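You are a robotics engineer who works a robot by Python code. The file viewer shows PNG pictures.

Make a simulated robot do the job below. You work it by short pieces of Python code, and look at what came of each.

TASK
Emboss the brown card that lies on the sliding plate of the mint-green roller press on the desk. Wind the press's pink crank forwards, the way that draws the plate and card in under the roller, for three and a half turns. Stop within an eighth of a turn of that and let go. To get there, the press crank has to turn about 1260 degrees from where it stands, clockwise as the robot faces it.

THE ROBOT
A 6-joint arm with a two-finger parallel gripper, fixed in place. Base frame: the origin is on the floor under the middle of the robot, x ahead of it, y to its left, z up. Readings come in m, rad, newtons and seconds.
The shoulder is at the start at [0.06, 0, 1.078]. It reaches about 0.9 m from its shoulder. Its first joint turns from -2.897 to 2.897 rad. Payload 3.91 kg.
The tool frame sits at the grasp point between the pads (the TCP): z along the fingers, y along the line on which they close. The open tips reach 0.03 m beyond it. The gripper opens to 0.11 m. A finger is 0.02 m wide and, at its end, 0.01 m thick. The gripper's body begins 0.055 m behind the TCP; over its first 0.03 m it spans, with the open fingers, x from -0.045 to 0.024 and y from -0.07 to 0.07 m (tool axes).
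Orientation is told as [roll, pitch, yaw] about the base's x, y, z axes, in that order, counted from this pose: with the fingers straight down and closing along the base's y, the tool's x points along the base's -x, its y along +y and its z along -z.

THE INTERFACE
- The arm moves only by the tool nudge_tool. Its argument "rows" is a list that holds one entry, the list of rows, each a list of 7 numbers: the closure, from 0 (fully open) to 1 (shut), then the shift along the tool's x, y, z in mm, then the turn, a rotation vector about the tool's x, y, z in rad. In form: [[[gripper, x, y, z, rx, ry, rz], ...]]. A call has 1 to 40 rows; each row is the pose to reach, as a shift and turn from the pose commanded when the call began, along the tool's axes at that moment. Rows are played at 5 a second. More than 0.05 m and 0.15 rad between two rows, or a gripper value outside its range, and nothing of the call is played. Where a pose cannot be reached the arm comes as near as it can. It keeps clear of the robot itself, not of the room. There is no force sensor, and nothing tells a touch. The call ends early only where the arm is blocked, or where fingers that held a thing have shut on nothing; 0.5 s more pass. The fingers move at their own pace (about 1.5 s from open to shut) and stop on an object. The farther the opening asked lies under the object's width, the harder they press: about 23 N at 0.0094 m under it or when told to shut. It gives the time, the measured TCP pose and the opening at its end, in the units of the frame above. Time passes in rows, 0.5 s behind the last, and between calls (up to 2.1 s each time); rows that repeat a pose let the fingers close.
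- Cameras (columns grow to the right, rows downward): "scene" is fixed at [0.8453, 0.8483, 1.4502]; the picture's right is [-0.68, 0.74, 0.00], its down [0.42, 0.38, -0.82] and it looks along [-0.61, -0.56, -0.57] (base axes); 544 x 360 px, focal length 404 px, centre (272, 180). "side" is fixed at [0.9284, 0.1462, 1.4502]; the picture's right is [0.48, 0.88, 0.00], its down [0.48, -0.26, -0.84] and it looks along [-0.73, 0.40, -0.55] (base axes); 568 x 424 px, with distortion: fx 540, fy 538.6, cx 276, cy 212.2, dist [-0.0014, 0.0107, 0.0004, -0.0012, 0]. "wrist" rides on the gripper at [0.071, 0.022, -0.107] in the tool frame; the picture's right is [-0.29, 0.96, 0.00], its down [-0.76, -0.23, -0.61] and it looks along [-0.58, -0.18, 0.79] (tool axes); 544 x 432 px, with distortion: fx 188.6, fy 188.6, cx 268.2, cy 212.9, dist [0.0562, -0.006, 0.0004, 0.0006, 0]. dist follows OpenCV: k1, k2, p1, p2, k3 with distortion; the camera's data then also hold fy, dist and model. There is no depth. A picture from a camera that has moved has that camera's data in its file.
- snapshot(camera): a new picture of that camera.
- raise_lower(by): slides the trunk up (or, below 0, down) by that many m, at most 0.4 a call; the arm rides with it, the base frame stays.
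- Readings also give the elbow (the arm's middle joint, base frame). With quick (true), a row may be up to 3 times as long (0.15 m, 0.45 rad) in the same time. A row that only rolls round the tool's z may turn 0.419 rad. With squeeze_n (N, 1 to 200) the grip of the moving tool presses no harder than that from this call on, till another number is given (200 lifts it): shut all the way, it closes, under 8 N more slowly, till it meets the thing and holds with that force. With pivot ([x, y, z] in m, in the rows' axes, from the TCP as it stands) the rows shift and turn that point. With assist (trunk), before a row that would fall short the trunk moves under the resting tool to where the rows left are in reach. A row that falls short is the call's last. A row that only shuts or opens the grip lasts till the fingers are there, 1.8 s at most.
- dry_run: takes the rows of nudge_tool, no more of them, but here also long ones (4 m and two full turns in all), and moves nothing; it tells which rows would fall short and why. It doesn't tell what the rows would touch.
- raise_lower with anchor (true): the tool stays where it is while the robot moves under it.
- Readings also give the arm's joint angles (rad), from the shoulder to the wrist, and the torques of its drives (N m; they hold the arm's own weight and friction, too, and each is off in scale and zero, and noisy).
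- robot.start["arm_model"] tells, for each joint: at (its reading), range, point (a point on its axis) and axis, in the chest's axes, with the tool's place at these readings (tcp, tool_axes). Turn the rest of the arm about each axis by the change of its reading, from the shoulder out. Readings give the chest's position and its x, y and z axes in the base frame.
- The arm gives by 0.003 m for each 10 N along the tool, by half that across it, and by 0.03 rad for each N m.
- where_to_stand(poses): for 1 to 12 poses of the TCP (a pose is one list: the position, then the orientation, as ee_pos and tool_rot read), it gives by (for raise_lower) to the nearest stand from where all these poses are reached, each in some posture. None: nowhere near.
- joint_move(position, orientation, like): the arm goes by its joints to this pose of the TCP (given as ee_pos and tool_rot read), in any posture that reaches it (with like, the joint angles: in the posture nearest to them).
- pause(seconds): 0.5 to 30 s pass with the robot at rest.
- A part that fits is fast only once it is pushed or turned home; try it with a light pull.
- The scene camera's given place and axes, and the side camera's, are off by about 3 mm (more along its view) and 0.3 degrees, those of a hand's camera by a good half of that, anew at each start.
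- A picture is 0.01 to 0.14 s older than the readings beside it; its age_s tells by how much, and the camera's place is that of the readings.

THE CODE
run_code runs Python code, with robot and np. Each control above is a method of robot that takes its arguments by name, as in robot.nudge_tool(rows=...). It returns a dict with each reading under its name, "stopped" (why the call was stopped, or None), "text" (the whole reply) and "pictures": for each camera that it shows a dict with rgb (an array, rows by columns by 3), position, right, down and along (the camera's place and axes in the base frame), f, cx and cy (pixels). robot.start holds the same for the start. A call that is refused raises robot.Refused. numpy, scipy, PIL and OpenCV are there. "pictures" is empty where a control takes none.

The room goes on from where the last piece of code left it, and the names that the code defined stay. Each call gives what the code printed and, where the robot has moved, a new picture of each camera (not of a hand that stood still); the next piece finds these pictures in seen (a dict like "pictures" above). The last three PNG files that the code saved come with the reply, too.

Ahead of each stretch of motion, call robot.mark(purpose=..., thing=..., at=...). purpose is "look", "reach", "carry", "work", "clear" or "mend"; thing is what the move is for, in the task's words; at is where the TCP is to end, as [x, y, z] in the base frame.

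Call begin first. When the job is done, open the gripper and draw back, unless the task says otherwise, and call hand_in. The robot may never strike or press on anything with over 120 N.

Request:
begin()

```text
The code runs in /workdir/runs/start0.
clock: 0.0
ee_pos: [0.1542, 0.3564, 1.2249]
tool_rot: [-0.002, -0.001, 0.002]
opening: 0.1099
joint angles: [-1.314, 0.164, 0.0, 1.354, 0.0, 1.623, 1.312]
joint torques: [-0.21, -8.18, -0.12, -5.44, 0.05, -0.05, -0.01]
elbow: [0.0669, 0.0275, 1.4416]
trunk travel left (down, up): [-0.518, 0.072]
chest position: [0.0007, 0.0012, 1.0779]
chest axes: [[1.0, 0.0004, 0.0001], [-0.0004, 1.0, -0.0011], [-0.0001, 0.0011, 1.0]]
at 0 s; pictures: scene, wrist, side
```

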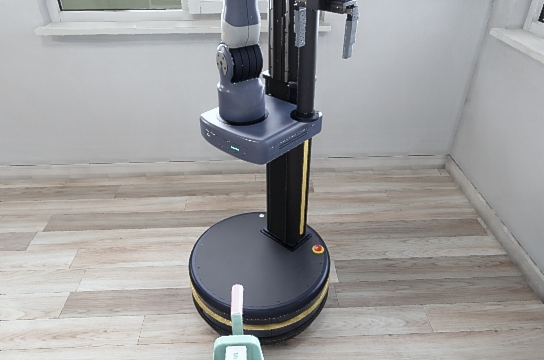

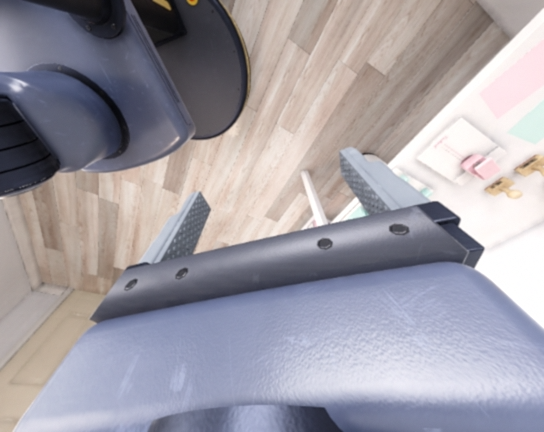

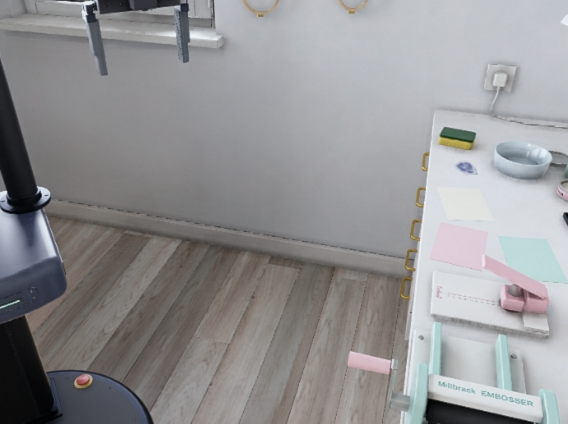

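```python
import cv2, json
from PIL import Image
s=robot.start
for k,v in s.items():
    if k not in('pictures',): print(k, v)
for k,p in s['pictures'].items():
    print(k,{a:b for a,b in p.items() if a!='rgb'})
def crop(p,box,sc,name):
    im=Image.fromarray(np.asarray(p['rgb']).astype(np.uint8)).crop(box)
    im=im.resize((im.width*sc,im.height*sc),Image.BICUBIC); im.save(name)
P=s['pictures']
crop(P['scene'],(180,260,300,360),8,'a.png')
crop(P['side'],(330,290,568,424),5,'b.png')
crop(P['wrist'],(280,50,544,280),4,'c.png')
```

```text
stopped None
text clock: 0.0
ee_pos: [0.1542, 0.3564, 1.2249]
tool_rot: [-0.002, -0.001, 0.002]
opening: 0.1099
joint angles: [-1.314, 0.164, 0.0, 1.354, 0.0, 1.623, 1.312]
joint torques: [-0.21, -8.18, -0.12, -5.44, 0.05, -0.05, -0.01]
elbow: [0.0669, 0.0275, 1.4416]
trunk travel left (down, up): [-0.518, 0.072]
chest position: [0.0007, 0.0012, 1.0779]
chest axes: [[1.0, 0.0004, 0.0001], [-0.0004, 1.0, -0.0011], [-0.0001, 0.0011, 1.0]]
clock 0.0
ee_pos [0.1542, 0.3564, 1.2249]
tool_rot [-0.002, -0.001, 0.002]
opening 0.1099
joint angles [-1.314, 0.164, 0.0, 1.354, 0.0, 1.623, 1.312]
joint torques [-0.21, -8.18, -0.12, -5.44, 0.05, -0.05, -0.01]
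elbow [0.0669, 0.0275, 1.4416]
trunk travel left (down, up) [-0.518, 0.072]
chest position [0.0007, 0.0012, 1.0779]
chest axes [[1.0, 0.0004, 0.0001], [-0.0004, 1.0, -0.0011], [-0.0001, 0.0011, 1.0]]
arm_model {'at': [-1.31423, 0.16336, 0.0, 1.35438, 0.0, 1.62368, 1.31319], 'range': [[-2.86234, 2.86234], [-1.46608, 2.05949], [0.0, 0.0], [0.03491, 2.6529], [-2.86234, 2.86234], [-2.00713, 2.00713], [-3.00197, 3.00197]], 'point': [[0.0601, -0.001, -0.1655], [0.0601, -0.0012, 0.0002], [0.0647, 0.0159, 0.1079], [0.0677, 0.0271, 0.3642], [0.0953, 0.1325, 0.3401], [0.1533, 0.3532, 0.3524], [0.1532, 0.3533, 0.2824]], 'axis': [[-0.0001, 0.0011, -1.0], [-0.9673, 0.2538, 0.0004], [0.0, 0.0, 0.0], [-0.9673, 0.2538, 0.0004], [0.2534, 0.9658, 0.054], [-0.9673, 0.2538, 0.0003], [0.0, 0.0012, -1.0]], 'slides': [False, False, False, False, False, False, False], 'tcp': [0.1532, 0.3534, 0.1474], 'tool_axes': [[-1.0, -0.001, 0.0], [-0.001, 1.0, 0.0012], [0.0, 0.0012, -1.0]]}
scene {'position': array([0.8453, 0.8483, 1.4502]), 'right': array([-0.6757,  0.7372,  0.    ]), 'down': array([ 0.4187,  0.3838, -0.823 ]), 'along': array([-0.6068, -0.5561, -0.568 ]), 'f': 403.6, 'cx': 272.0, 'cy': 180.0, 'age_s': 0.077}
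wrist {'position': array([0.0802, 0.3779, 1.3323]), 'right': array([ 2.897e-01,  9.572e-01, -9.000e-04]), 'down': array([ 0.7597, -0.2294,  0.6085]), 'along': array([ 0.5821, -0.1769, -0.7936]), 'f': 188.6, 'cx': 268.2, 'cy': 212.9, 'fy': 188.6, 'dist': array([ 0.0562, -0.006 ,  0.0004,  0.0006,  0.    ]), 'model': 'radial', 'age_s': 0.083}
side {'position': array([0.9284, 0.1462, 1.4502]), 'right': array([0.4797, 0.8774, 0.    ]), 'down': array([ 0.4818, -0.2634, -0.8358]), 'along': array([-0.7333,  0.4009, -0.5491]), 'f': 540.0, 'cx': 276.0, 'cy': 212.2, 'fy': 538.6, 'dist': array([-0.0014,  0.0107,  0.0004, -0.0012,  0.    ]), 'model': 'radial', 'age_s': 0.071}
at 0 s; pictures: a.png, b.png, c.png
```

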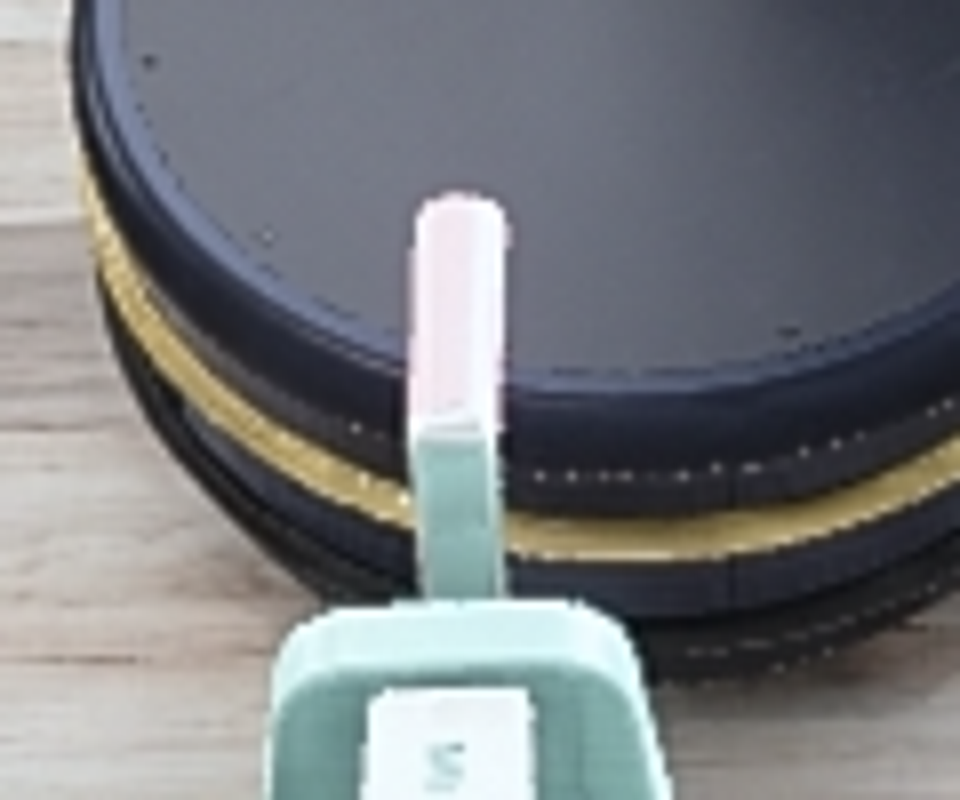

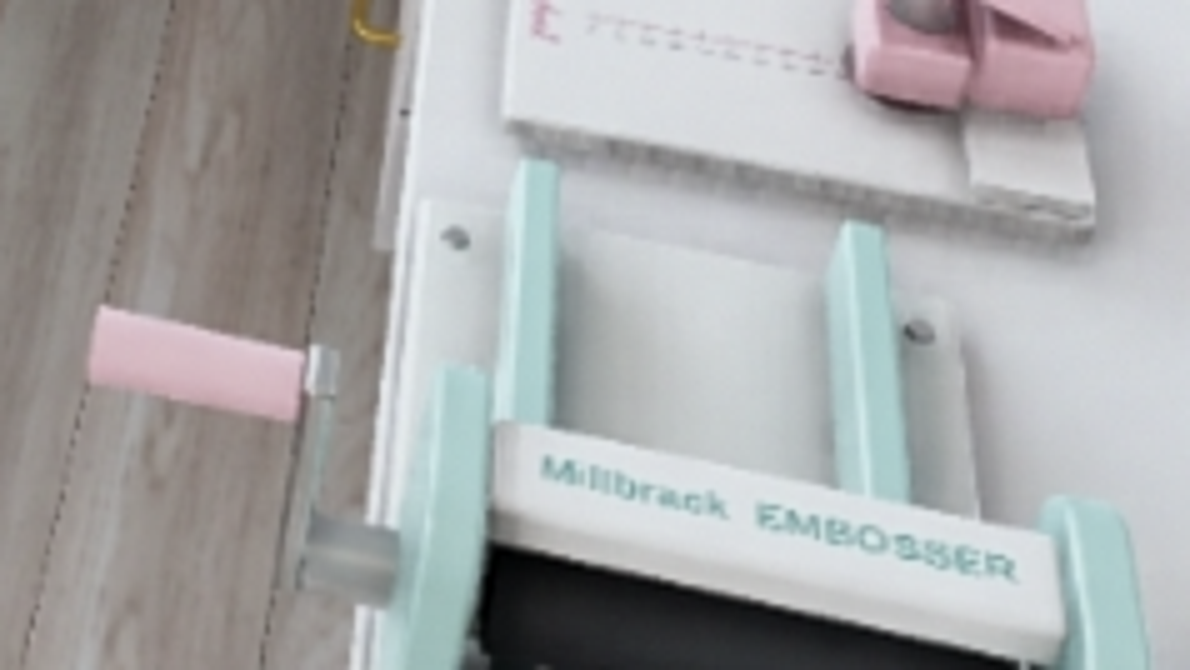

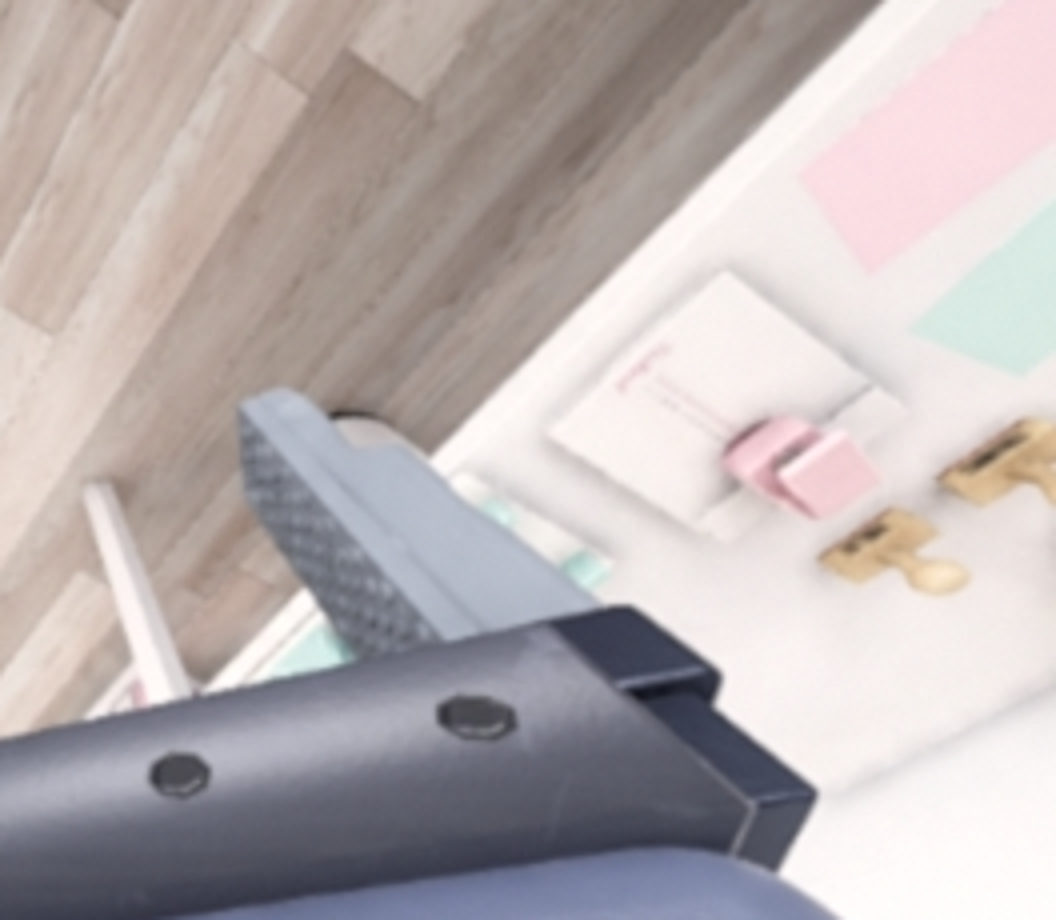

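```python
def ray(p,u,v):
    K=np.array([[p['f'],0,p['cx']],[0,p.get('fy',p['f']),p['cy']],[0,0,1]])
    d=np.array(p.get('dist',np.zeros(5)),float)
    x,y=cv2.undistortPointsIter(np.array([[[u,v]]],float),K,d,None,None,(3,100,1e-9))[0,0]
    r=np.array(p['right'])*x+np.array(p['down'])*y+np.array(p['along'])
    return np.array(p['position']),r/np.linalg.norm(r)
def proj(p,X):
    X=np.atleast_2d(X)-np.array(p['position'])
    c=np.stack([X@p['right'],X@p['down'],X@p['along']],1)
    K=np.array([[p['f'],0,p['cx']],[0,p.get('fy',p['f']),p['cy']],[0,0,1]])
    return cv2.projectPoints(c,np.zeros(3),np.zeros(3),K,np.array(p.get('dist',np.zeros(5)),float))[0][:,0]
def tri(*rs):
    A=sum(np.eye(3)-np.outer(d,d) for o,d in rs); b=sum((np.eye(3)-np.outer(d,d))@o for o,d in rs)
    X=np.linalg.solve(A,b)
    return X,[np.linalg.norm(np.cross(X-o,d)) for o,d in rs]
def onz(r,z): return r[0]+r[1]*(z-r[0][2])/r[1][2]
np.set_printoptions(precision=4,suppress=True)
sc,sd,wr=P['scene'],P['side'],P['wrist']
print('tip',tri(ray(sc,237.3,287),ray(sd,349,359)))
print('base',tri(ray(sc,236.5,314),ray(sd,390,366.7)))
print('arm top',tri(ray(sc,236.4,313),ray(sd,394,363)))
print('label corners',tri(ray(sc,245.6,345.8),ray(sd,433,374.3)),tri(ray(sc,225.6,345.8),ray(sd,429,392)))
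print('pink paper',tri(ray(wr,480,94),ray(sd,431,258.5)))
print('pink paper',tri(ray(wr,497.5,118),ray(sd,482,270)))
print('base corner',tri(ray(wr,417.5,157.5),ray(sd,431,313.5)))
for uv in[(433,110),(416,290),(400,420)]:
    print(onz(ray(sd,*uv),0.76))
crop(sd,(0,0,568,424),2,'a.png');crop(sc,(0,0,544,360),2,'b.png');crop(wr,(0,0,544,432),2,'c.png')
```

```text
tip (array([0.5317, 0.4748, 0.8812]), [np.float64(0.0027841487884572805), np.float64(0.00278414878845736)])
base (array([0.5706, 0.515 , 0.8811]), [np.float64(0.0013991848970223088), np.float64(0.0013991848970223287)])
arm top (array([0.5734, 0.5182, 0.8893]), [np.float64(0.0014008230223113722), np.float64(0.0014008230223113496)])
label corners (array([0.5998, 0.5641, 0.8714]), [np.float64(0.0037277920684211717), np.float64(0.003727792068420965)]) (array([0.6198, 0.54  , 0.8704]), [np.float64(0.002780818350037664), np.float64(0.002780818350037644)])
pink paper (array([0.301 , 0.8621, 0.7483]), [np.float64(0.0024174477580269286), np.float64(0.00241744775802699)])
pink paper (array([0.3795, 0.9266, 0.7471]), [np.float64(0.0009733743446633462), np.float64(0.0009733743446632504)])
base corner (array([0.4301, 0.7448, 0.7542]), [np.float64(0.00304205879332779), np.float64(0.0030420587933275844)])
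[-0.2831  1.3953  0.76  ]
[0.3728 0.7547 0.76  ]
[0.5822 0.543  0.76  ]
at 0 s; pictures: a.png, b.png, c.png
```

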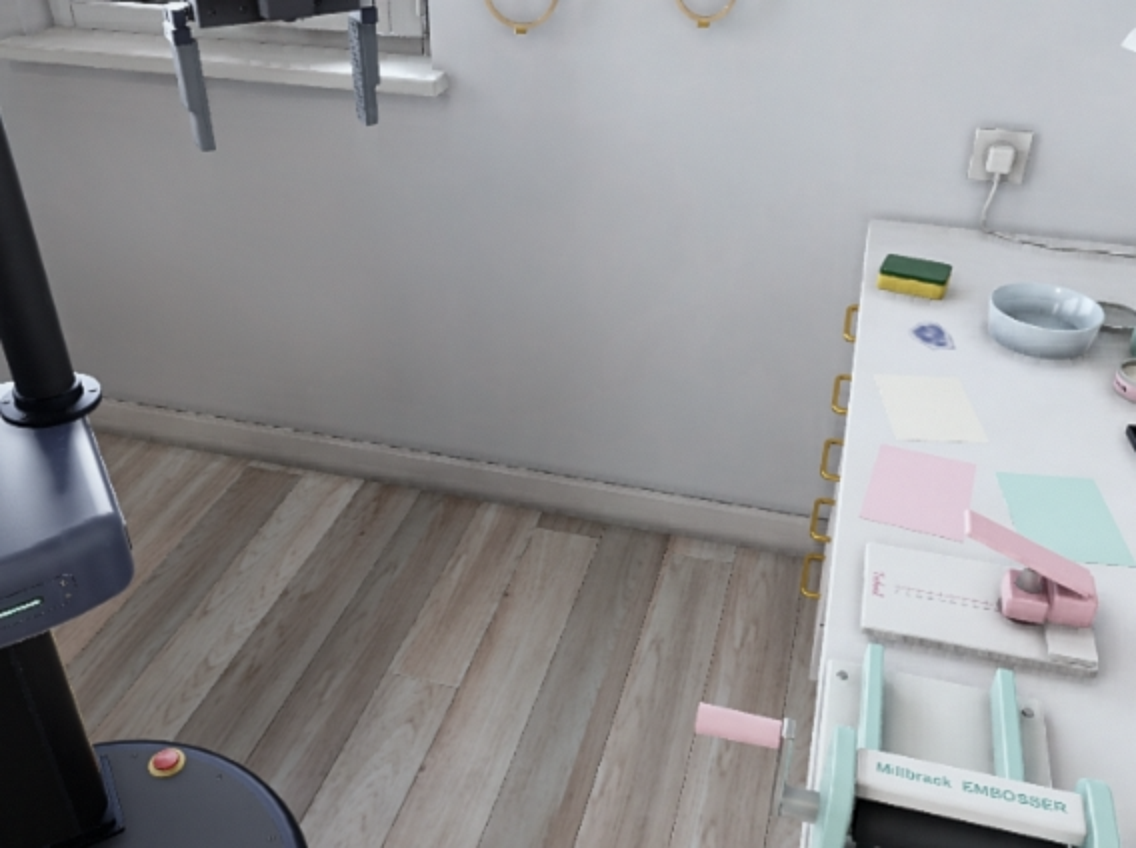

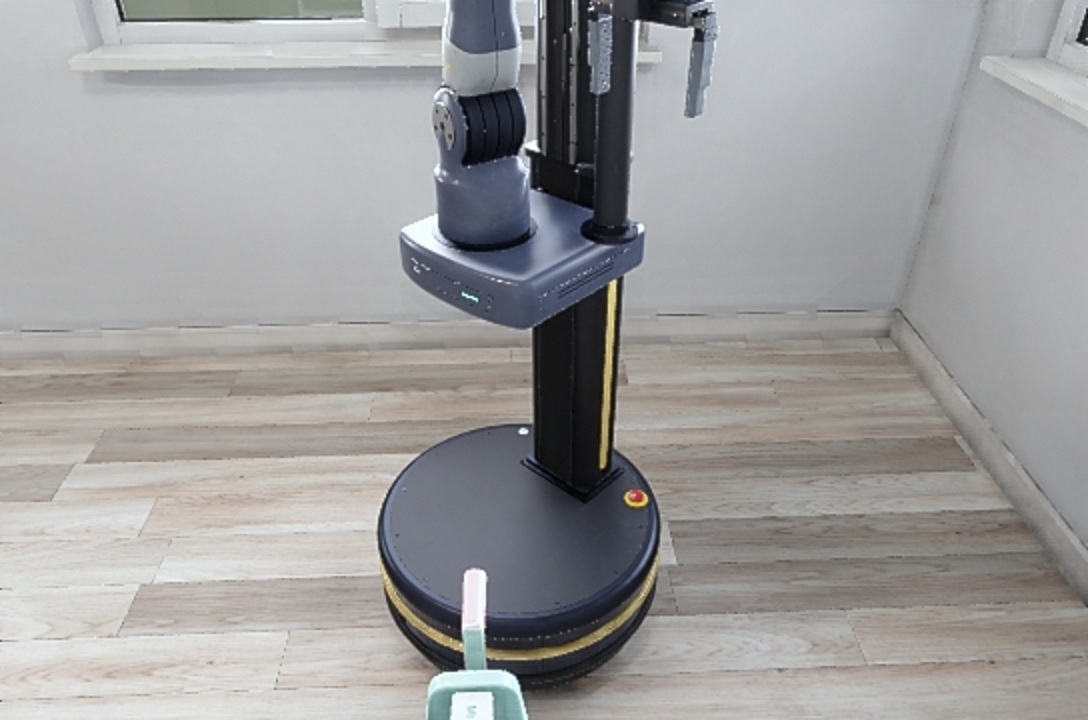

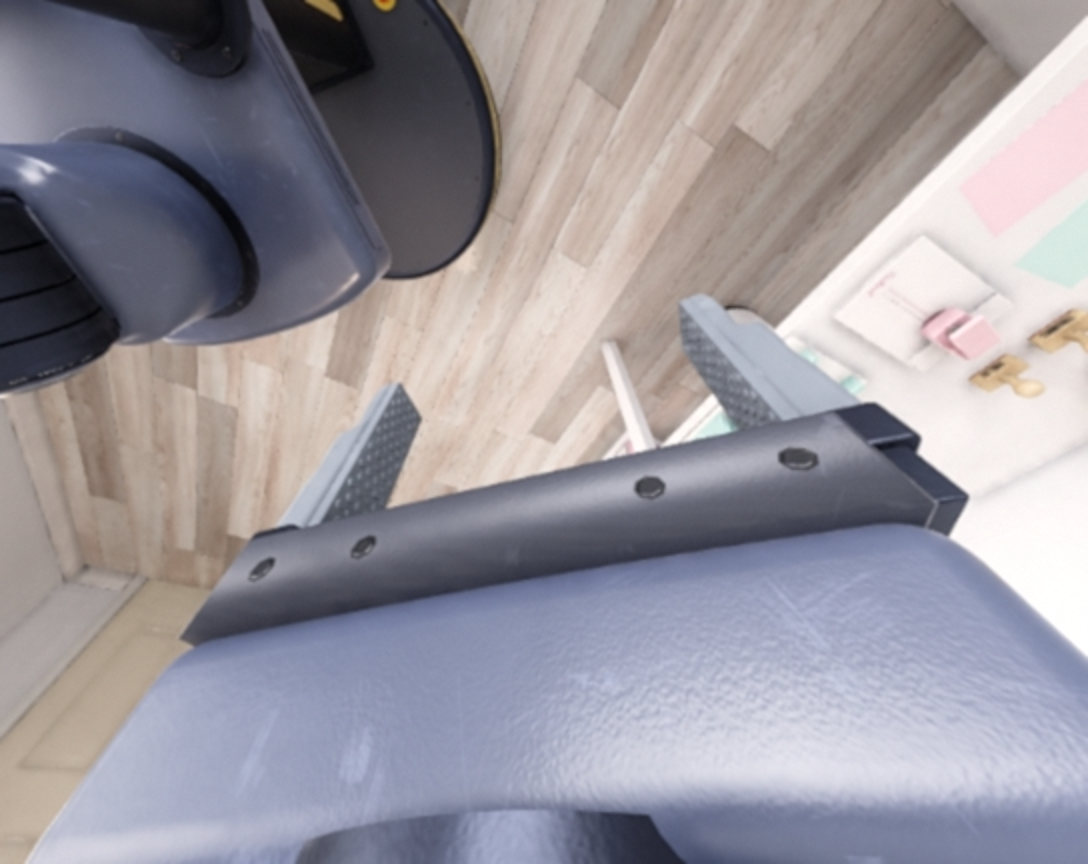

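```python
from scipy.spatial.transform import Rotation as Rot
from scipy.optimize import least_squares
M=s['arm_model']; R0=np.diag([-1.,1,-1])
def fk(q,chest=np.array(s['chest position'])):
    R=np.eye(3);t=np.zeros(3)
    for i in range(7):
        ax=np.array(M['axis'][i]); 
        if np.linalg.norm(ax)<.5: continue
        Ri=Rot.from_rotvec(ax/np.linalg.norm(ax)*(q[i]-M['at'][i])).as_matrix(); p=np.array(M['point'][i])
        t=t+R@(p-Ri@p); R=R@Ri
    return chest+R@np.array(M['tcp'])+t, R@np.array(M['tool_axes']).T
def ik(p,R,q0):
    def f(x):
        q=np.insert(x,2,0);pp,RR=fk(q);return np.r_[pp-p,0.3*Rot.from_matrix(RR@R.T).as_rotvec()]
    r=least_squares(f,np.delete(q0,2));return np.insert(r.x,2,0),r.cost
def Rof(rpy): return Rot.from_euler('xyz',rpy).as_matrix()@R0
def rpyof(R): return Rot.from_matrix(R@R0).as_euler('xyz')
e=[onz(ray(sd,*uv),0.748) for uv in[(434.5,110),(414,290),(400,420)]]
print(e,np.degrees(np.arctan2(*(e[0]-e[2])[[1,0]]))-90)
l=[onz(ray(sd,*uv),0.871) for uv in[(433,374.3),(541,396.5),(429,392),(542,416.5)]]
print(l,np.degrees(np.arctan2(*(l[1]-l[0])[[1,0]])),np.degrees(np.arctan2(*(l[3]-l[2])[[1,0]])))
yaw=np.radians(45.4); a=np.array([np.cos(yaw),np.sin(yaw),0]); up=np.array([0,0,1.]); lf=np.cross(up,a)
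def onplane(r,p,n): return r[0]+r[1]*((p-r[0])@n)/(r[1]@n)
armp=np.array([0.5734,0.5182,0.8893])
o,d=ray(sd,391.5,400); print('hub',onplane((o,d),armp,lf), d)
Rg=np.stack([lf,up,a],1); print(rpyof(Rg))
tip=np.array([0.5317,0.4748,0.8812])
pre=tip-0.065*a
qp,c=ik(pre,Rg,np.array([-.8,1.2,0,1.4,0,-1,1.57]));print(qp,c)
q0=np.array(s['joint angles'])
for t in np.linspace(0,1,11):
    p,R=fk(q0+(qp-q0)*t); print(round(t,1),p,(p-tip)@a)
cen=tip+0.02*a-0.07*up
for th in np.radians(np.arange(0,360,45)):
    print(ik(cen+0.07*(np.cos(th)*up-np.sin(th)*lf),Rg,qp))
print(robot.where_to_stand(poses=[list(map(float,np.r_[cen+0.07*(np.cos(th)*up-np.sin(th)*lf),rpyof(Rg)])) for th in np.radians(np.arange(0,360,45))]+[list(map(float,np.r_[pre,rpyof(Rg)]))])['text'])
```

```text
[array([-0.3018,  1.4214,  0.748 ]), array([0.3613, 0.7618, 0.748 ]), array([0.5762, 0.5499, 0.748 ])] 45.21209405162139
[array([0.6039, 0.5636, 0.871 ]), array([0.6975, 0.6607, 0.871 ]), array([0.6232, 0.5392, 0.871 ]), array([0.7183, 0.6369, 0.871 ])] 46.05441977348698 45.784388477718565
hub [0.5779 0.5227 0.8133] [-0.4281  0.4599 -0.7779]
[ 1.5708  0.     -0.7784]
[-0.7871  1.2741  0.      1.6018 -0.0054 -1.3045  1.5714] 3.9489316270238816e-29
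0.0 [0.1541 0.3549 1.2252] -0.3505429252997818
0.1 [0.1933 0.4137 1.1767] -0.28112735249627896
0.2 [0.2361 0.462  1.1298] -0.2167070886608417
0.3 [0.2807 0.4987 1.0853] -0.1592739666751119
0.4 [0.3251 0.5231 1.0438] -0.11062136727793485
0.5 [0.3675 0.5352 1.0059] -0.07228158611368508
0.6 [0.4058 0.5351 0.9721] -0.045473118915405626
0.7 [0.4383 0.5233 0.9425] -0.031059558158608017
0.8 [0.4634 0.5007 0.9175] -0.029521266529853752
0.9 [0.4797 0.4686 0.897 ] -0.040940477844747615
1.0 [0.4861 0.4285 0.8812] -0.06500000000000637
(array([-0.788 ,  1.3422,  0.    ,  1.2958, -0.0049, -1.0665,  1.5723]), np.float64(8.33590733738521e-31))
(array([-0.686 ,  1.397 ,  0.    ,  1.2503, -0.1207, -1.0788,  1.6271]), np.float64(2.5717226852291846e-28))
(array([-0.6442,  1.5276,  0.    ,  1.1404, -0.1662, -1.1021,  1.6455]), np.float64(6.59488792582752e-25))
(array([-0.6858,  1.6576,  0.    ,  1.0279, -0.1185, -1.1168,  1.6221]), np.float64(1.2907874971854618e-22))
(array([-0.7878,  1.7116,  0.    ,  0.9806, -0.0051, -1.1208,  1.5722]), np.float64(1.0654991957888428e-21))
(array([-0.8899,  1.6573,  0.    ,  1.0295,  0.1085, -1.1177,  1.5224]), np.float64(1.3821893158088044e-22))
(array([-0.9317,  1.5272,  0.    ,  1.1426,  0.1563, -1.1034,  1.4992]), np.float64(7.148755618507752e-25))
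(array([-0.89  ,  1.3967,  0.    ,  1.2518,  0.1108, -1.0797,  1.5176]), np.float64(2.3539599670830544e-28))
by: -0.1
at 0 s; pictures: scene, wrist, side
```

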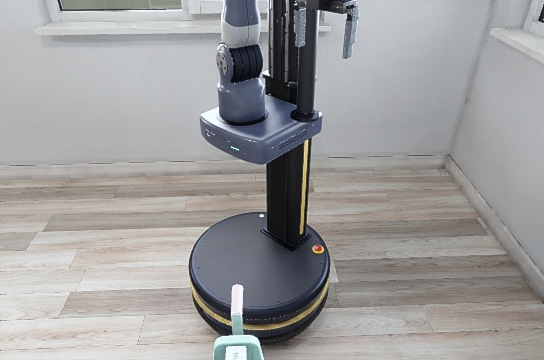

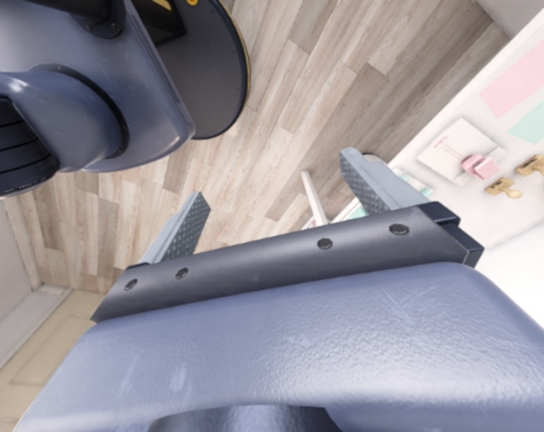

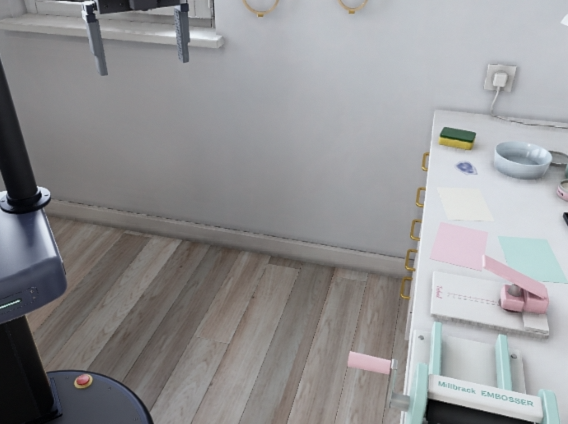

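```python
dz=np.array([0,0,0.15])
pre=tip-0.085*a
qp,c=ik(pre+dz,Rg,np.array([-.8,1.2,0,1.4,0,-1,1.57]));print(qp,c)
for t in np.linspace(0,1,11):
    p,R=fk(q0+(qp-q0)*t); p=p-dz
    tips=[p+R@np.array([0,sy*0.06,0.03]) for sy in(-1,1)]
    print(round(t,1),p,[round((x-tip)@a,3) for x in tips],[round(np.linalg.norm(x-tip),3) for x in tips])
for th in np.radians(np.arange(0,360,90)):
    print(ik(cen+dz+0.07*(np.cos(th)*up-np.sin(th)*lf),Rg,qp))
```

```text
[-0.7871  0.84    0.      1.8245 -0.0058 -1.0931  1.5726] 2.1164708970773016e-24
0.0 [0.1541 0.3549 1.0752] [np.float64(-0.393), np.float64(-0.308)] [np.float64(0.449), np.float64(0.416)]
0.1 [0.1889 0.3999 1.0364] [np.float64(-0.335), np.float64(-0.245)] [np.float64(0.387), np.float64(0.363)]
0.2 [0.2267 0.4371 1.0016] [np.float64(-0.279), np.float64(-0.186)] [np.float64(0.33), np.float64(0.315)]
0.3 [0.2662 0.4656 0.9712] [np.float64(-0.226), np.float64(-0.135)] [np.float64(0.278), np.float64(0.27)]
0.4 [0.3059 0.4849 0.9452] [np.float64(-0.177), np.float64(-0.092)] [np.float64(0.232), np.float64(0.23)]
0.5 [0.3445 0.4949 0.9239] [np.float64(-0.135), np.float64(-0.058)] [np.float64(0.192), np.float64(0.192)]
0.6 [0.3804 0.4955 0.9071] [np.float64(-0.101), np.float64(-0.035)] [np.float64(0.157), np.float64(0.155)]
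0.7 [0.4123 0.487  0.8948] [np.float64(-0.075), np.float64(-0.023)] [np.float64(0.128), np.float64(0.121)]
0.8 [0.4389 0.4701 0.8866] [np.float64(-0.058), np.float64(-0.022)] [np.float64(0.104), np.float64(0.091)]
0.9 [0.4591 0.4455 0.8822] [np.float64(-0.052), np.float64(-0.033)] [np.float64(0.087), np.float64(0.073)]
1.0 [0.472  0.4143 0.8812] [np.float64(-0.055), np.float64(-0.055)] [np.float64(0.081), np.float64(0.081)]
(array([-0.7883,  0.9837,  0.    ,  1.4443, -0.0054, -0.8566,  1.5735]), np.float64(1.3859707760869397e-16))
(array([-0.6445,  1.1526,  0.    ,  1.3769, -0.18  , -0.9656,  1.673 ]), np.float64(3.0781959368595896e-23))
(array([-0.788 ,  1.3171,  0.    ,  1.3114, -0.0049, -1.0571,  1.5724]), np.float64(2.2513716472690073e-20))
(array([-0.932 ,  1.1521,  0.    ,  1.379 ,  0.17  , -0.9665,  1.4729]), np.float64(3.3727697702804535e-23))
at 0 s; pictures: none, as the robot has not moved
```

```python
L=lambda v:[float(x) for x in v]
robot.mark(purpose='reach',thing="the press's pink crank",at=L(pre))
r=robot.raise_lower(by=-0.15);print(r['text'])
r=robot.joint_move(position=L(pre),orientation=L(rpyof(Rg)),like=L(qp));print(r['text'])
```

```text
clock: 2.4
ee_pos: [0.1521, 0.3559, 1.0757]
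tool_rot: [-0.002, -0.001, 0.002]
opening: 0.1099
joint angles: [-1.314, 0.162, 0.0, 1.353, 0.0, 1.625, 1.312]
joint torques: [-0.57, -8.12, -0.31, -5.35, 0.02, -0.13, 0.0]
elbow: [0.0644, 0.0295, 1.2912]
trunk travel left (down, up): [-0.368, 0.222]
chest position: [0.0006, 0.0009, 0.9281]
chest axes: [[1.0, 0.0, 0.0001], [0.0, 1.0, -0.0011], [-0.0001, 0.0011, 1.0]]
clock: 7.1
ee_pos: [0.4719, 0.4145, 0.8807]
tool_rot: [1.57, -0.002, -0.78]
opening: 0.1099
joint angles: [-0.785, 0.836, 0.0, 1.827, -0.003, -1.091, 1.569]
joint torques: [-0.03, -14.83, -0.2, -2.68, -0.04, -1.61, 0.04]
elbow: [0.238, 0.1726, 1.1976]
trunk travel left (down, up): [-0.368, 0.222]
chest position: [0.0007, 0.0011, 0.9291]
chest axes: [[1.0, 0.0, -0.0005], [0.0, 1.0, -0.0012], [0.0005, 0.0012, 1.0]]
at 7 s; pictures: scene, wrist, side
```

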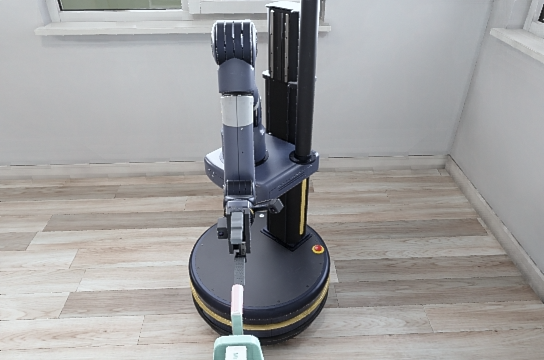

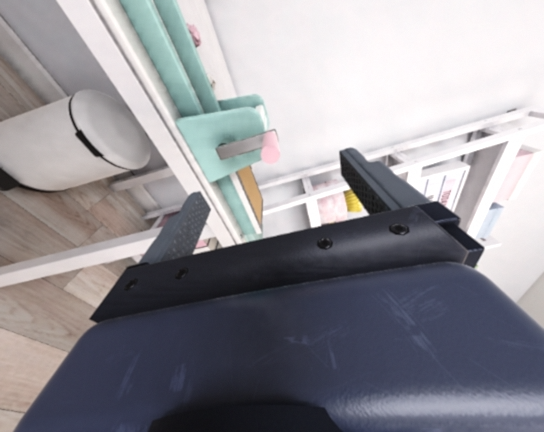

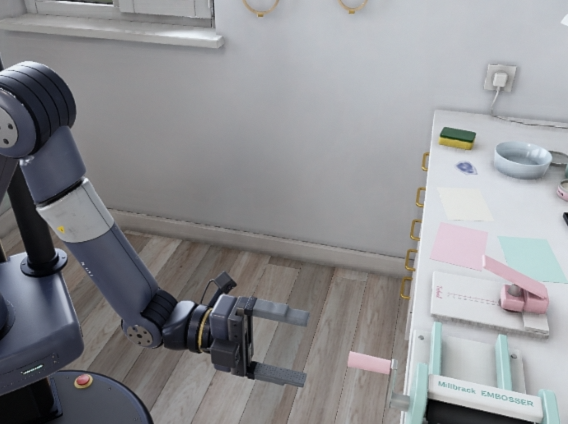

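```python
P1=dict(seen); r1=r
def avg(cam,n=6):
    ps=[robot.snapshot(camera=cam)['pictures'][cam] for _ in range(n)]
    p=dict(ps[-1]); p['rgb']=np.mean([np.asarray(x['rgb'],float) for x in ps],0); return p
w1=P1['wrist']; print({k:v for k,v in w1.items() if k!='rgb'})
def crop(p,box,sc,name,pts=None,lines=None):
    im=Image.fromarray(np.clip(np.asarray(p['rgb']),0,255).astype(np.uint8)).crop(box)
    im=np.array(im.resize((im.width*sc,im.height*sc),Image.BICUBIC))
    T=lambda uv:((uv-np.array(box[:2])+0.5)*sc-0.5)
    for X in (lines or []):
        cv2.polylines(im,[np.round(T(proj(p,X))*16).astype(np.int32)],False,(255,0,0),1,cv2.LINE_AA,4)
    if pts is not None:
        for uv in T(proj(p,pts)): cv2.circle(im,tuple(int(round(x)) for x in uv),3,(0,0,255),-1)
    Image.fromarray(im).save(name)
crop(w1,(200,110,300,190),11,'a.png')
crop(P1['side'],(335,340,425,424),11,'b.png')
crop(w1,(130,50,330,260),5,'c.png')
```

```text
{'position': array([0.345 , 0.3885, 0.9039]), 'right': array([ 0.2054, -0.2   ,  0.958 ]), 'down': array([ 0.1099, -0.968 , -0.2256]), 'along': array([ 0.9725,  0.1516, -0.1769]), 'f': 188.6, 'cx': 268.2, 'cy': 212.9, 'fy': 188.6, 'dist': array([ 0.0562, -0.006 ,  0.0004,  0.0006,  0.    ]), 'model': 'radial', 'age_s': 0.073}
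at 7 s; pictures: a.png, b.png, c.png
```

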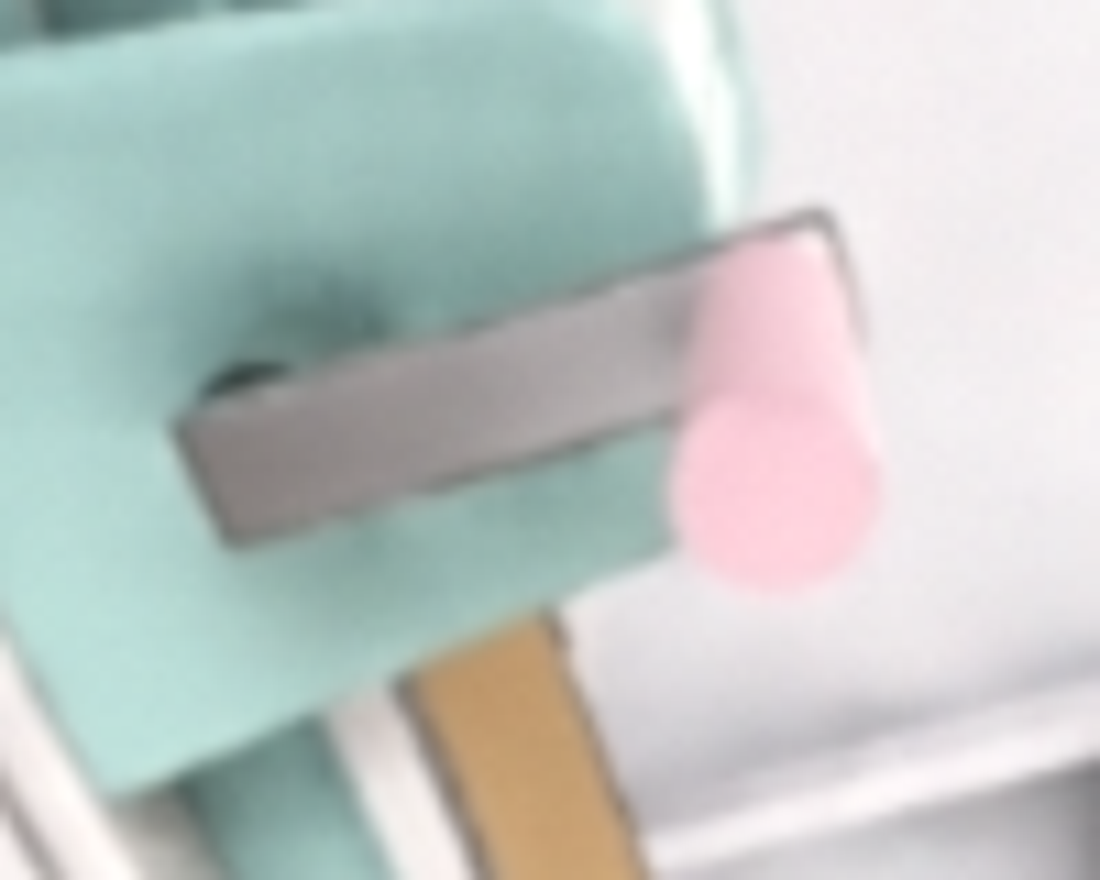

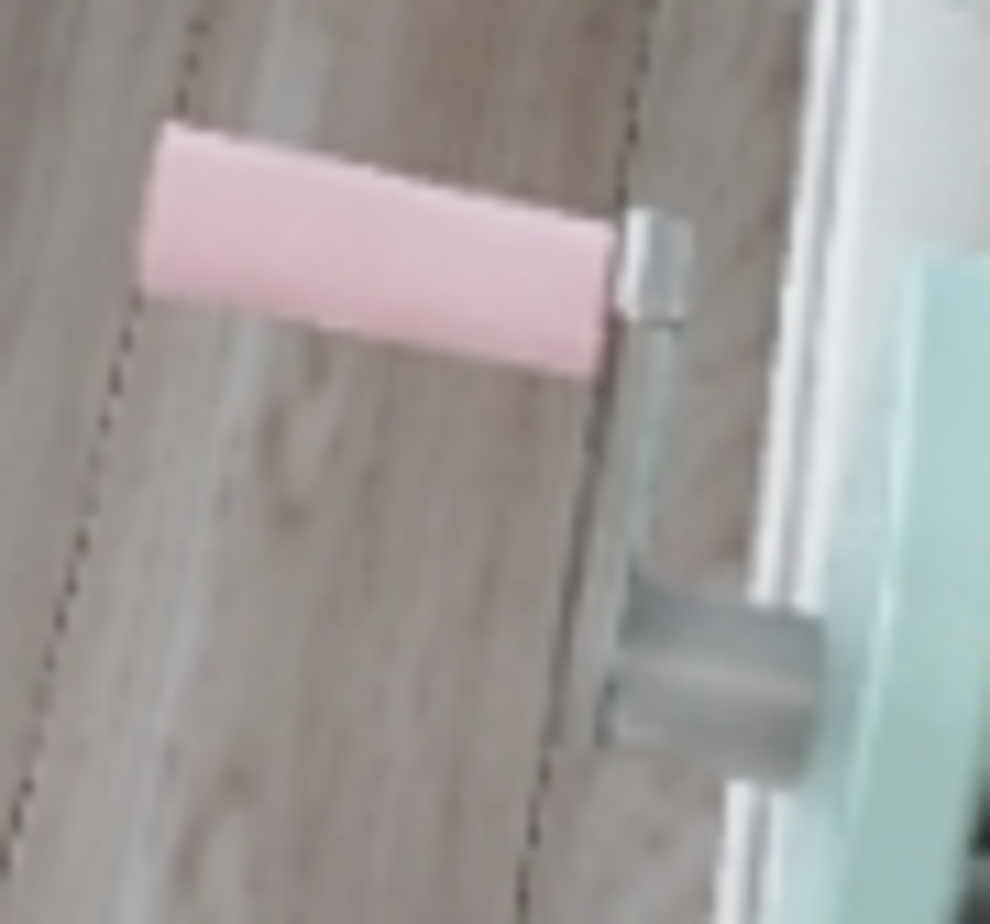

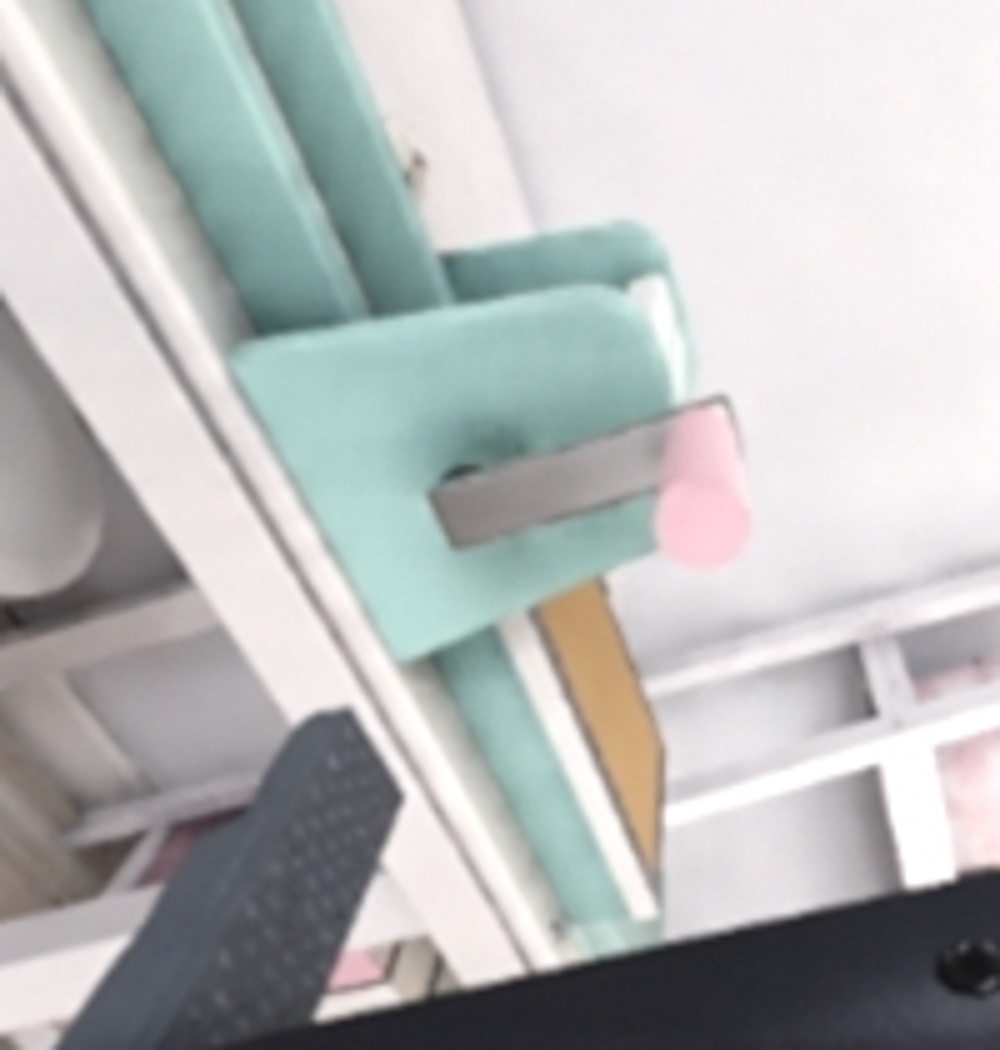

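```python
def px(box,sc,x,y): return box[0]+(x+.5)/sc-.5, box[1]+(y+.5)/sc-.5
W=lambda x,y:ray(w1,*px((200,110),11,x,y)); S=lambda x,y:ray(sd,*px((335,340),11,x,y)); C=lambda x,y:ray(sc,*px((180,260),8,x,y))
B=np.stack([a,lf,up])
X,e=tri(W(775,497),S(152,207));print('tip',X,B@X,e)
X,e=tri(W(775,497),S(152,207),C(461,222));print('tip3',X,B@X,e)
X,e=tri(W(828,205),S(627,205));print('TL',X,B@X,e); TL=X
X,e=tri(W(872,345),S(615,315));print('TR',X,B@X,e)
X,e=tri(W(228,553),S(548,738));print('BR',X,B@X,e)
for n,xy in dict(BL=(168,420),BR=(228,553),TL=(828,203),TR=(872,345),Rmid=(670,420),Lmid=(640,270),hb=(772,320)).items():
    print(n,B@onplane(W(*xy),TL,a))
W5=lambda x,y:ray(w1,*px((130,50),5,x,y))
for off in(0.03,0.035):
  print([B@onplane(W5(*xy),TL+off*a,a) for xy in[(232,355),(402,662)]])
for lv in(-0.043,-0.045,-0.047):
  print(lv,[B@onplane(S(*xy),lv*lf,lf) for xy in[(152,207),(603,305),(620,660),(815,700)]])
# check cameras on fingertips
p=np.array(r1['ee_pos']);R=Rof(r1['tool_rot'])
def fingers(p,R,op):
    out=[]
    for sy in(-1,1):
        out.append(np.array([p+R@np.array([x,sy*(op/2+y),0.03]) for x,y in[(-.01,0),(.01,0),(.01,.01),(-.01,.01),(-.01,0)]]))
    return out
crop(P1['side'],(240,290,340,400),9,'a.png',lines=fingers(p,R,.11))
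crop(P1['scene'],(205,200,275,300),9,'b.png',lines=fingers(p,R,.11))
crop(w1,(150,120,400,260),4,'c.png',lines=fingers(p,R,.11))
print(B@p)
```

```text
tip [0.5331 0.4758 0.8828] [ 0.7131 -0.0455  0.8828] [np.float64(0.0023923003793314846), np.float64(0.0023923003793315228)]
tip3 [0.5318 0.4756 0.883 ] [ 0.712  -0.0447  0.883 ] [np.float64(0.002000156584630321), np.float64(0.0030440221697144495), np.float64(0.001435575943837643)]
TL [0.5659 0.5222 0.8916] [ 0.7692 -0.0362  0.8916] [np.float64(0.0031013822841106813), np.float64(0.003101382284110766)]
TR [0.5784 0.5108 0.892 ] [ 0.7698 -0.0532  0.892 ] [np.float64(0.0038630355791077773), np.float64(0.003863035579107817)]
BR [0.5789 0.5111 0.8096] [ 0.7704 -0.0533  0.8096] [np.float64(0.001737765315900039), np.float64(0.0017377653158998623)]
BL [ 0.7692 -0.0345  0.8117]
BR [ 0.7692 -0.0514  0.8113]
TL [ 0.7692 -0.0336  0.8937]
TR [ 0.7692 -0.0499  0.8946]
Rmid [ 0.7692 -0.0514  0.8692]
Lmid [ 0.7692 -0.0343  0.8712]
hb [ 0.7692 -0.0439  0.8842]
[array([0.7992, 0.0048, 0.7675]), array([ 0.7992, -0.0909,  0.7672])]
[array([0.8042, 0.0044, 0.7651]), array([ 0.8042, -0.093 ,  0.7648])]
-0.043 [array([ 0.712 , -0.043 ,  0.8766]), array([ 0.7676, -0.043 ,  0.8763]), array([ 0.7771, -0.043 ,  0.8122]), array([ 0.8015, -0.043 ,  0.8131])]
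-0.045 [array([ 0.7121, -0.045 ,  0.8788]), array([ 0.7676, -0.045 ,  0.8785]), array([ 0.777 , -0.045 ,  0.8147]), array([ 0.8014, -0.045 ,  0.8155])]
-0.047 [array([ 0.7123, -0.047 ,  0.881 ]), array([ 0.7675, -0.047 ,  0.8808]), array([ 0.777 , -0.047 ,  0.8172]), array([ 0.8012, -0.047 ,  0.818 ])]
[ 0.6265 -0.045   0.8807]
at 7 s; pictures: a.png, b.png, c.png
```

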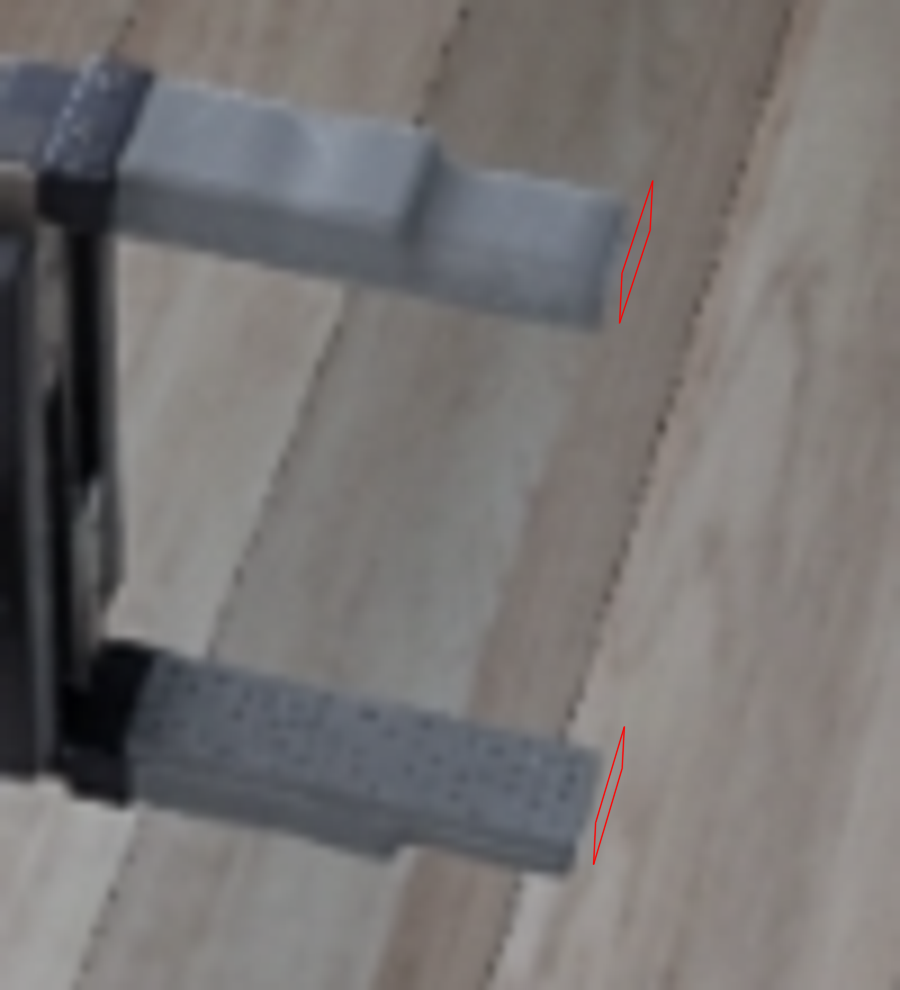

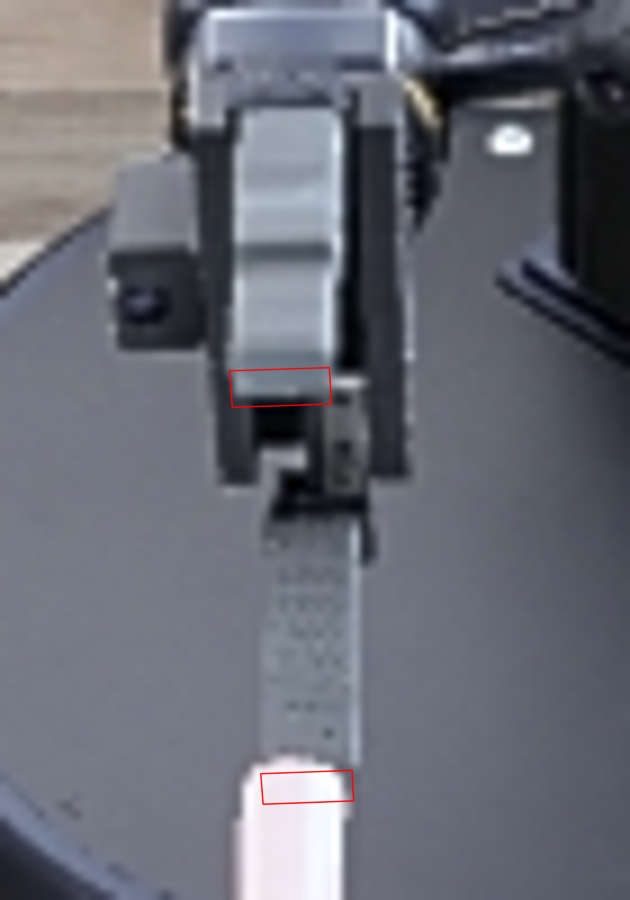

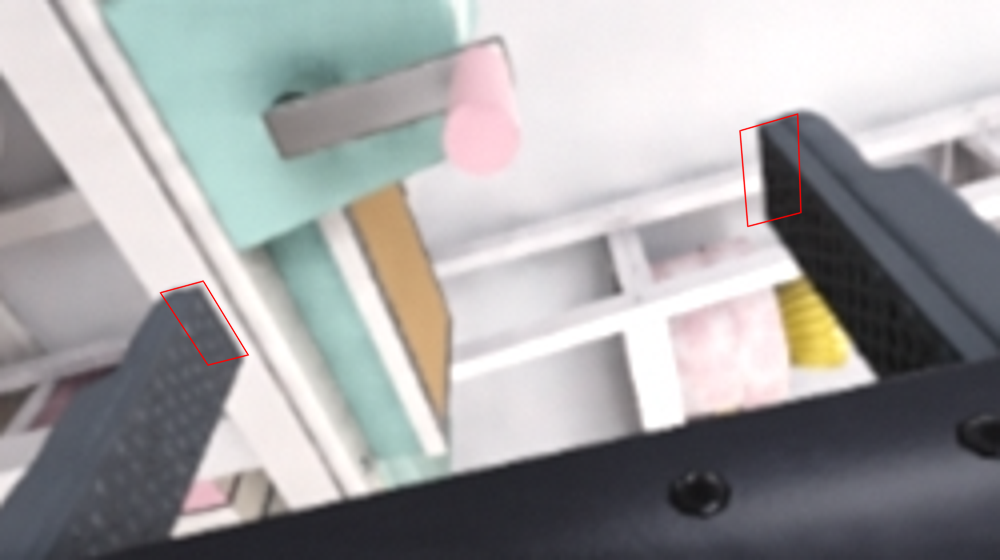

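```python
def adj(p,d,Rt=np.eye(3)):
    q=dict(p); Rr=Rot.from_rotvec(Rt@d[3:]).as_matrix()
    q['position']=np.array(p['position'])+Rt@d[:3]
    for k in('right','down','along'): q[k]=Rr@np.array(p[k])
    return q
p1=np.array(r1['ee_pos']);R1=Rof(r1['tool_rot'])
names='a0 l0 z0 Rr th hl w ext tz fw sl'.split()
x0=np.r_[0.769,-0.044,0.816,0.065,0,0.057,0.0085,0.009,0.029,0.01,0.032,np.zeros(18)]
def model(x):
    a0,l0,z0,Rr,th,hl,w,ext,tz,fw,sl=x[:11]
    c=a0*a+l0*lf+z0*up; u=np.cos(th)*up-np.sin(th)*lf; v=np.cos(th)*lf+np.sin(th)*up
    m=dict(tip=c+Rr*u-hl*a,hb=c+Rr*u-0.002*a,TL=c+(Rr+ext)*u+w*v,TR=c+(Rr+ext)*u-w*v,BL=c-ext*u+w*v,BR=c-ext*u-w*v,s0=c+.008*a,s1=c+sl*a,c=c)
    for n,(sx,sy) in dict(UL=(1,1),UR=(-1,1),DL=(1,-1),DR=(-1,-1)).items(): m[n]=p1+R1@np.array([sx*fw,sy*.055,tz])
    return m
obs=[]
for n,xy in dict(tip=(775,497),BL=(168,420),BR=(228,553),TL=(828,203),TR=(872,345)).items(): obs.append(('w1',n,px((200,110),11,*xy),.5))
for n,xy in dict(UL=(759,123),UR=(766,213),DL=(198,288),DR=(243,358)).items(): obs.append(('w1',n,px((150,120),4,*xy),1))
for n,xy in dict(tip=(152,207),hb=(603,305),TL=(627,205),TR=(615,315),s0=(620,660),s1=(815,700)).items(): obs.append(('sd',n,px((335,340),11,*xy),.6))
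for n,xy in dict(UR=(598,330),DL=(597,750),DR=(575,838)).items(): obs.append(('sd',n,px((240,290),9,*xy),.7))
for n,xy in dict(UR=(237,397),UL=(333,395),DR=(263,768),DL=(360,765)).items(): obs.append(('sc',n,px((205,200),9,*xy),.7))
for n,xy in dict(tip=(461,222),TR=(413,428),TL=(495,424)).items(): obs.append(('sc',n,px((180,260),8,*xy),.8))
extra={}
def cams(x):
    d=dict(sd=adj(sd,x[11:17]),sc=adj(sc,x[17:23]),w1=adj(w1,x[23:29],R1))
    for k,(p,Rt) in extra.items(): d[k]=adj(p,x[23:29],Rt)
    return d
def res(x):
    m=model(x);cs=cams(x)
    o=[(proj(cs[c],m[n])[0]-uv)/sg for c,n,uv,sg in obs]
    pr=np.r_[[.003]*3,[.005]*3]
    return np.r_[np.concatenate(o),x[11:17]/pr,x[17:23]/pr,x[23:29]/(pr*.6)]
f=least_squares(res,x0,x_scale=0.001,diff_step=None)
sg=np.sqrt(np.diag(np.linalg.inv(f.jac.T@f.jac)))
for n,v,e in zip(names,f.x,sg):print(n,round(v,4),round(e,4))
print(f.x[11:].reshape(3,6)); print(np.round(f.fun,1)); print(B@model(f.x)['tip'])
```

```text
a0 0.7677 0.0018
l0 -0.045 0.0006
z0 0.8198 0.0008
Rr 0.063 0.0009
th -0.0055 0.0068
hl 0.0578 0.0008
w 0.0083 0.0003
ext 0.0092 0.0005
tz 0.0253 0.0018
fw 0.0093 0.0003
sl 0.0319 0.0009
[[-0.0007 -0.0005  0.0012  0.0014  0.0026  0.0004]
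 [-0.0011 -0.0015 -0.0004 -0.0016  0.0003  0.0002]
 [-0.0028 -0.0019  0.001  -0.0003 -0.0015  0.0029]]
[-0.1 -0.8 -0.2 -0.1  0.5 -0.5  0.3  0.1 -0.7  1.2  0.1  0.6 -0.1  1.5
  0.2 -1.  -0.1 -0.7 -1.1  0.1 -0.5  0.   0.8  0.1  0.5 -1.   0.3  0.2
 -0.2  0.7 -0.4  0.9  0.6 -0.6 -0.2 -0.5  0.5  0.5 -0.2  0.4  0.8 -0.2
 -1.2 -0.2  0.1  1.3  0.  -1.  -0.2 -0.8 -0.2 -0.2  0.4  0.3  0.5  0.1
 -0.4 -0.5 -0.1 -0.3  0.1  0.  -1.5 -1.1  0.5 -0.1 -0.5  1. ]
[ 0.7099 -0.0447  0.8828]
at 7 s; pictures: none, as the robot has not moved
```

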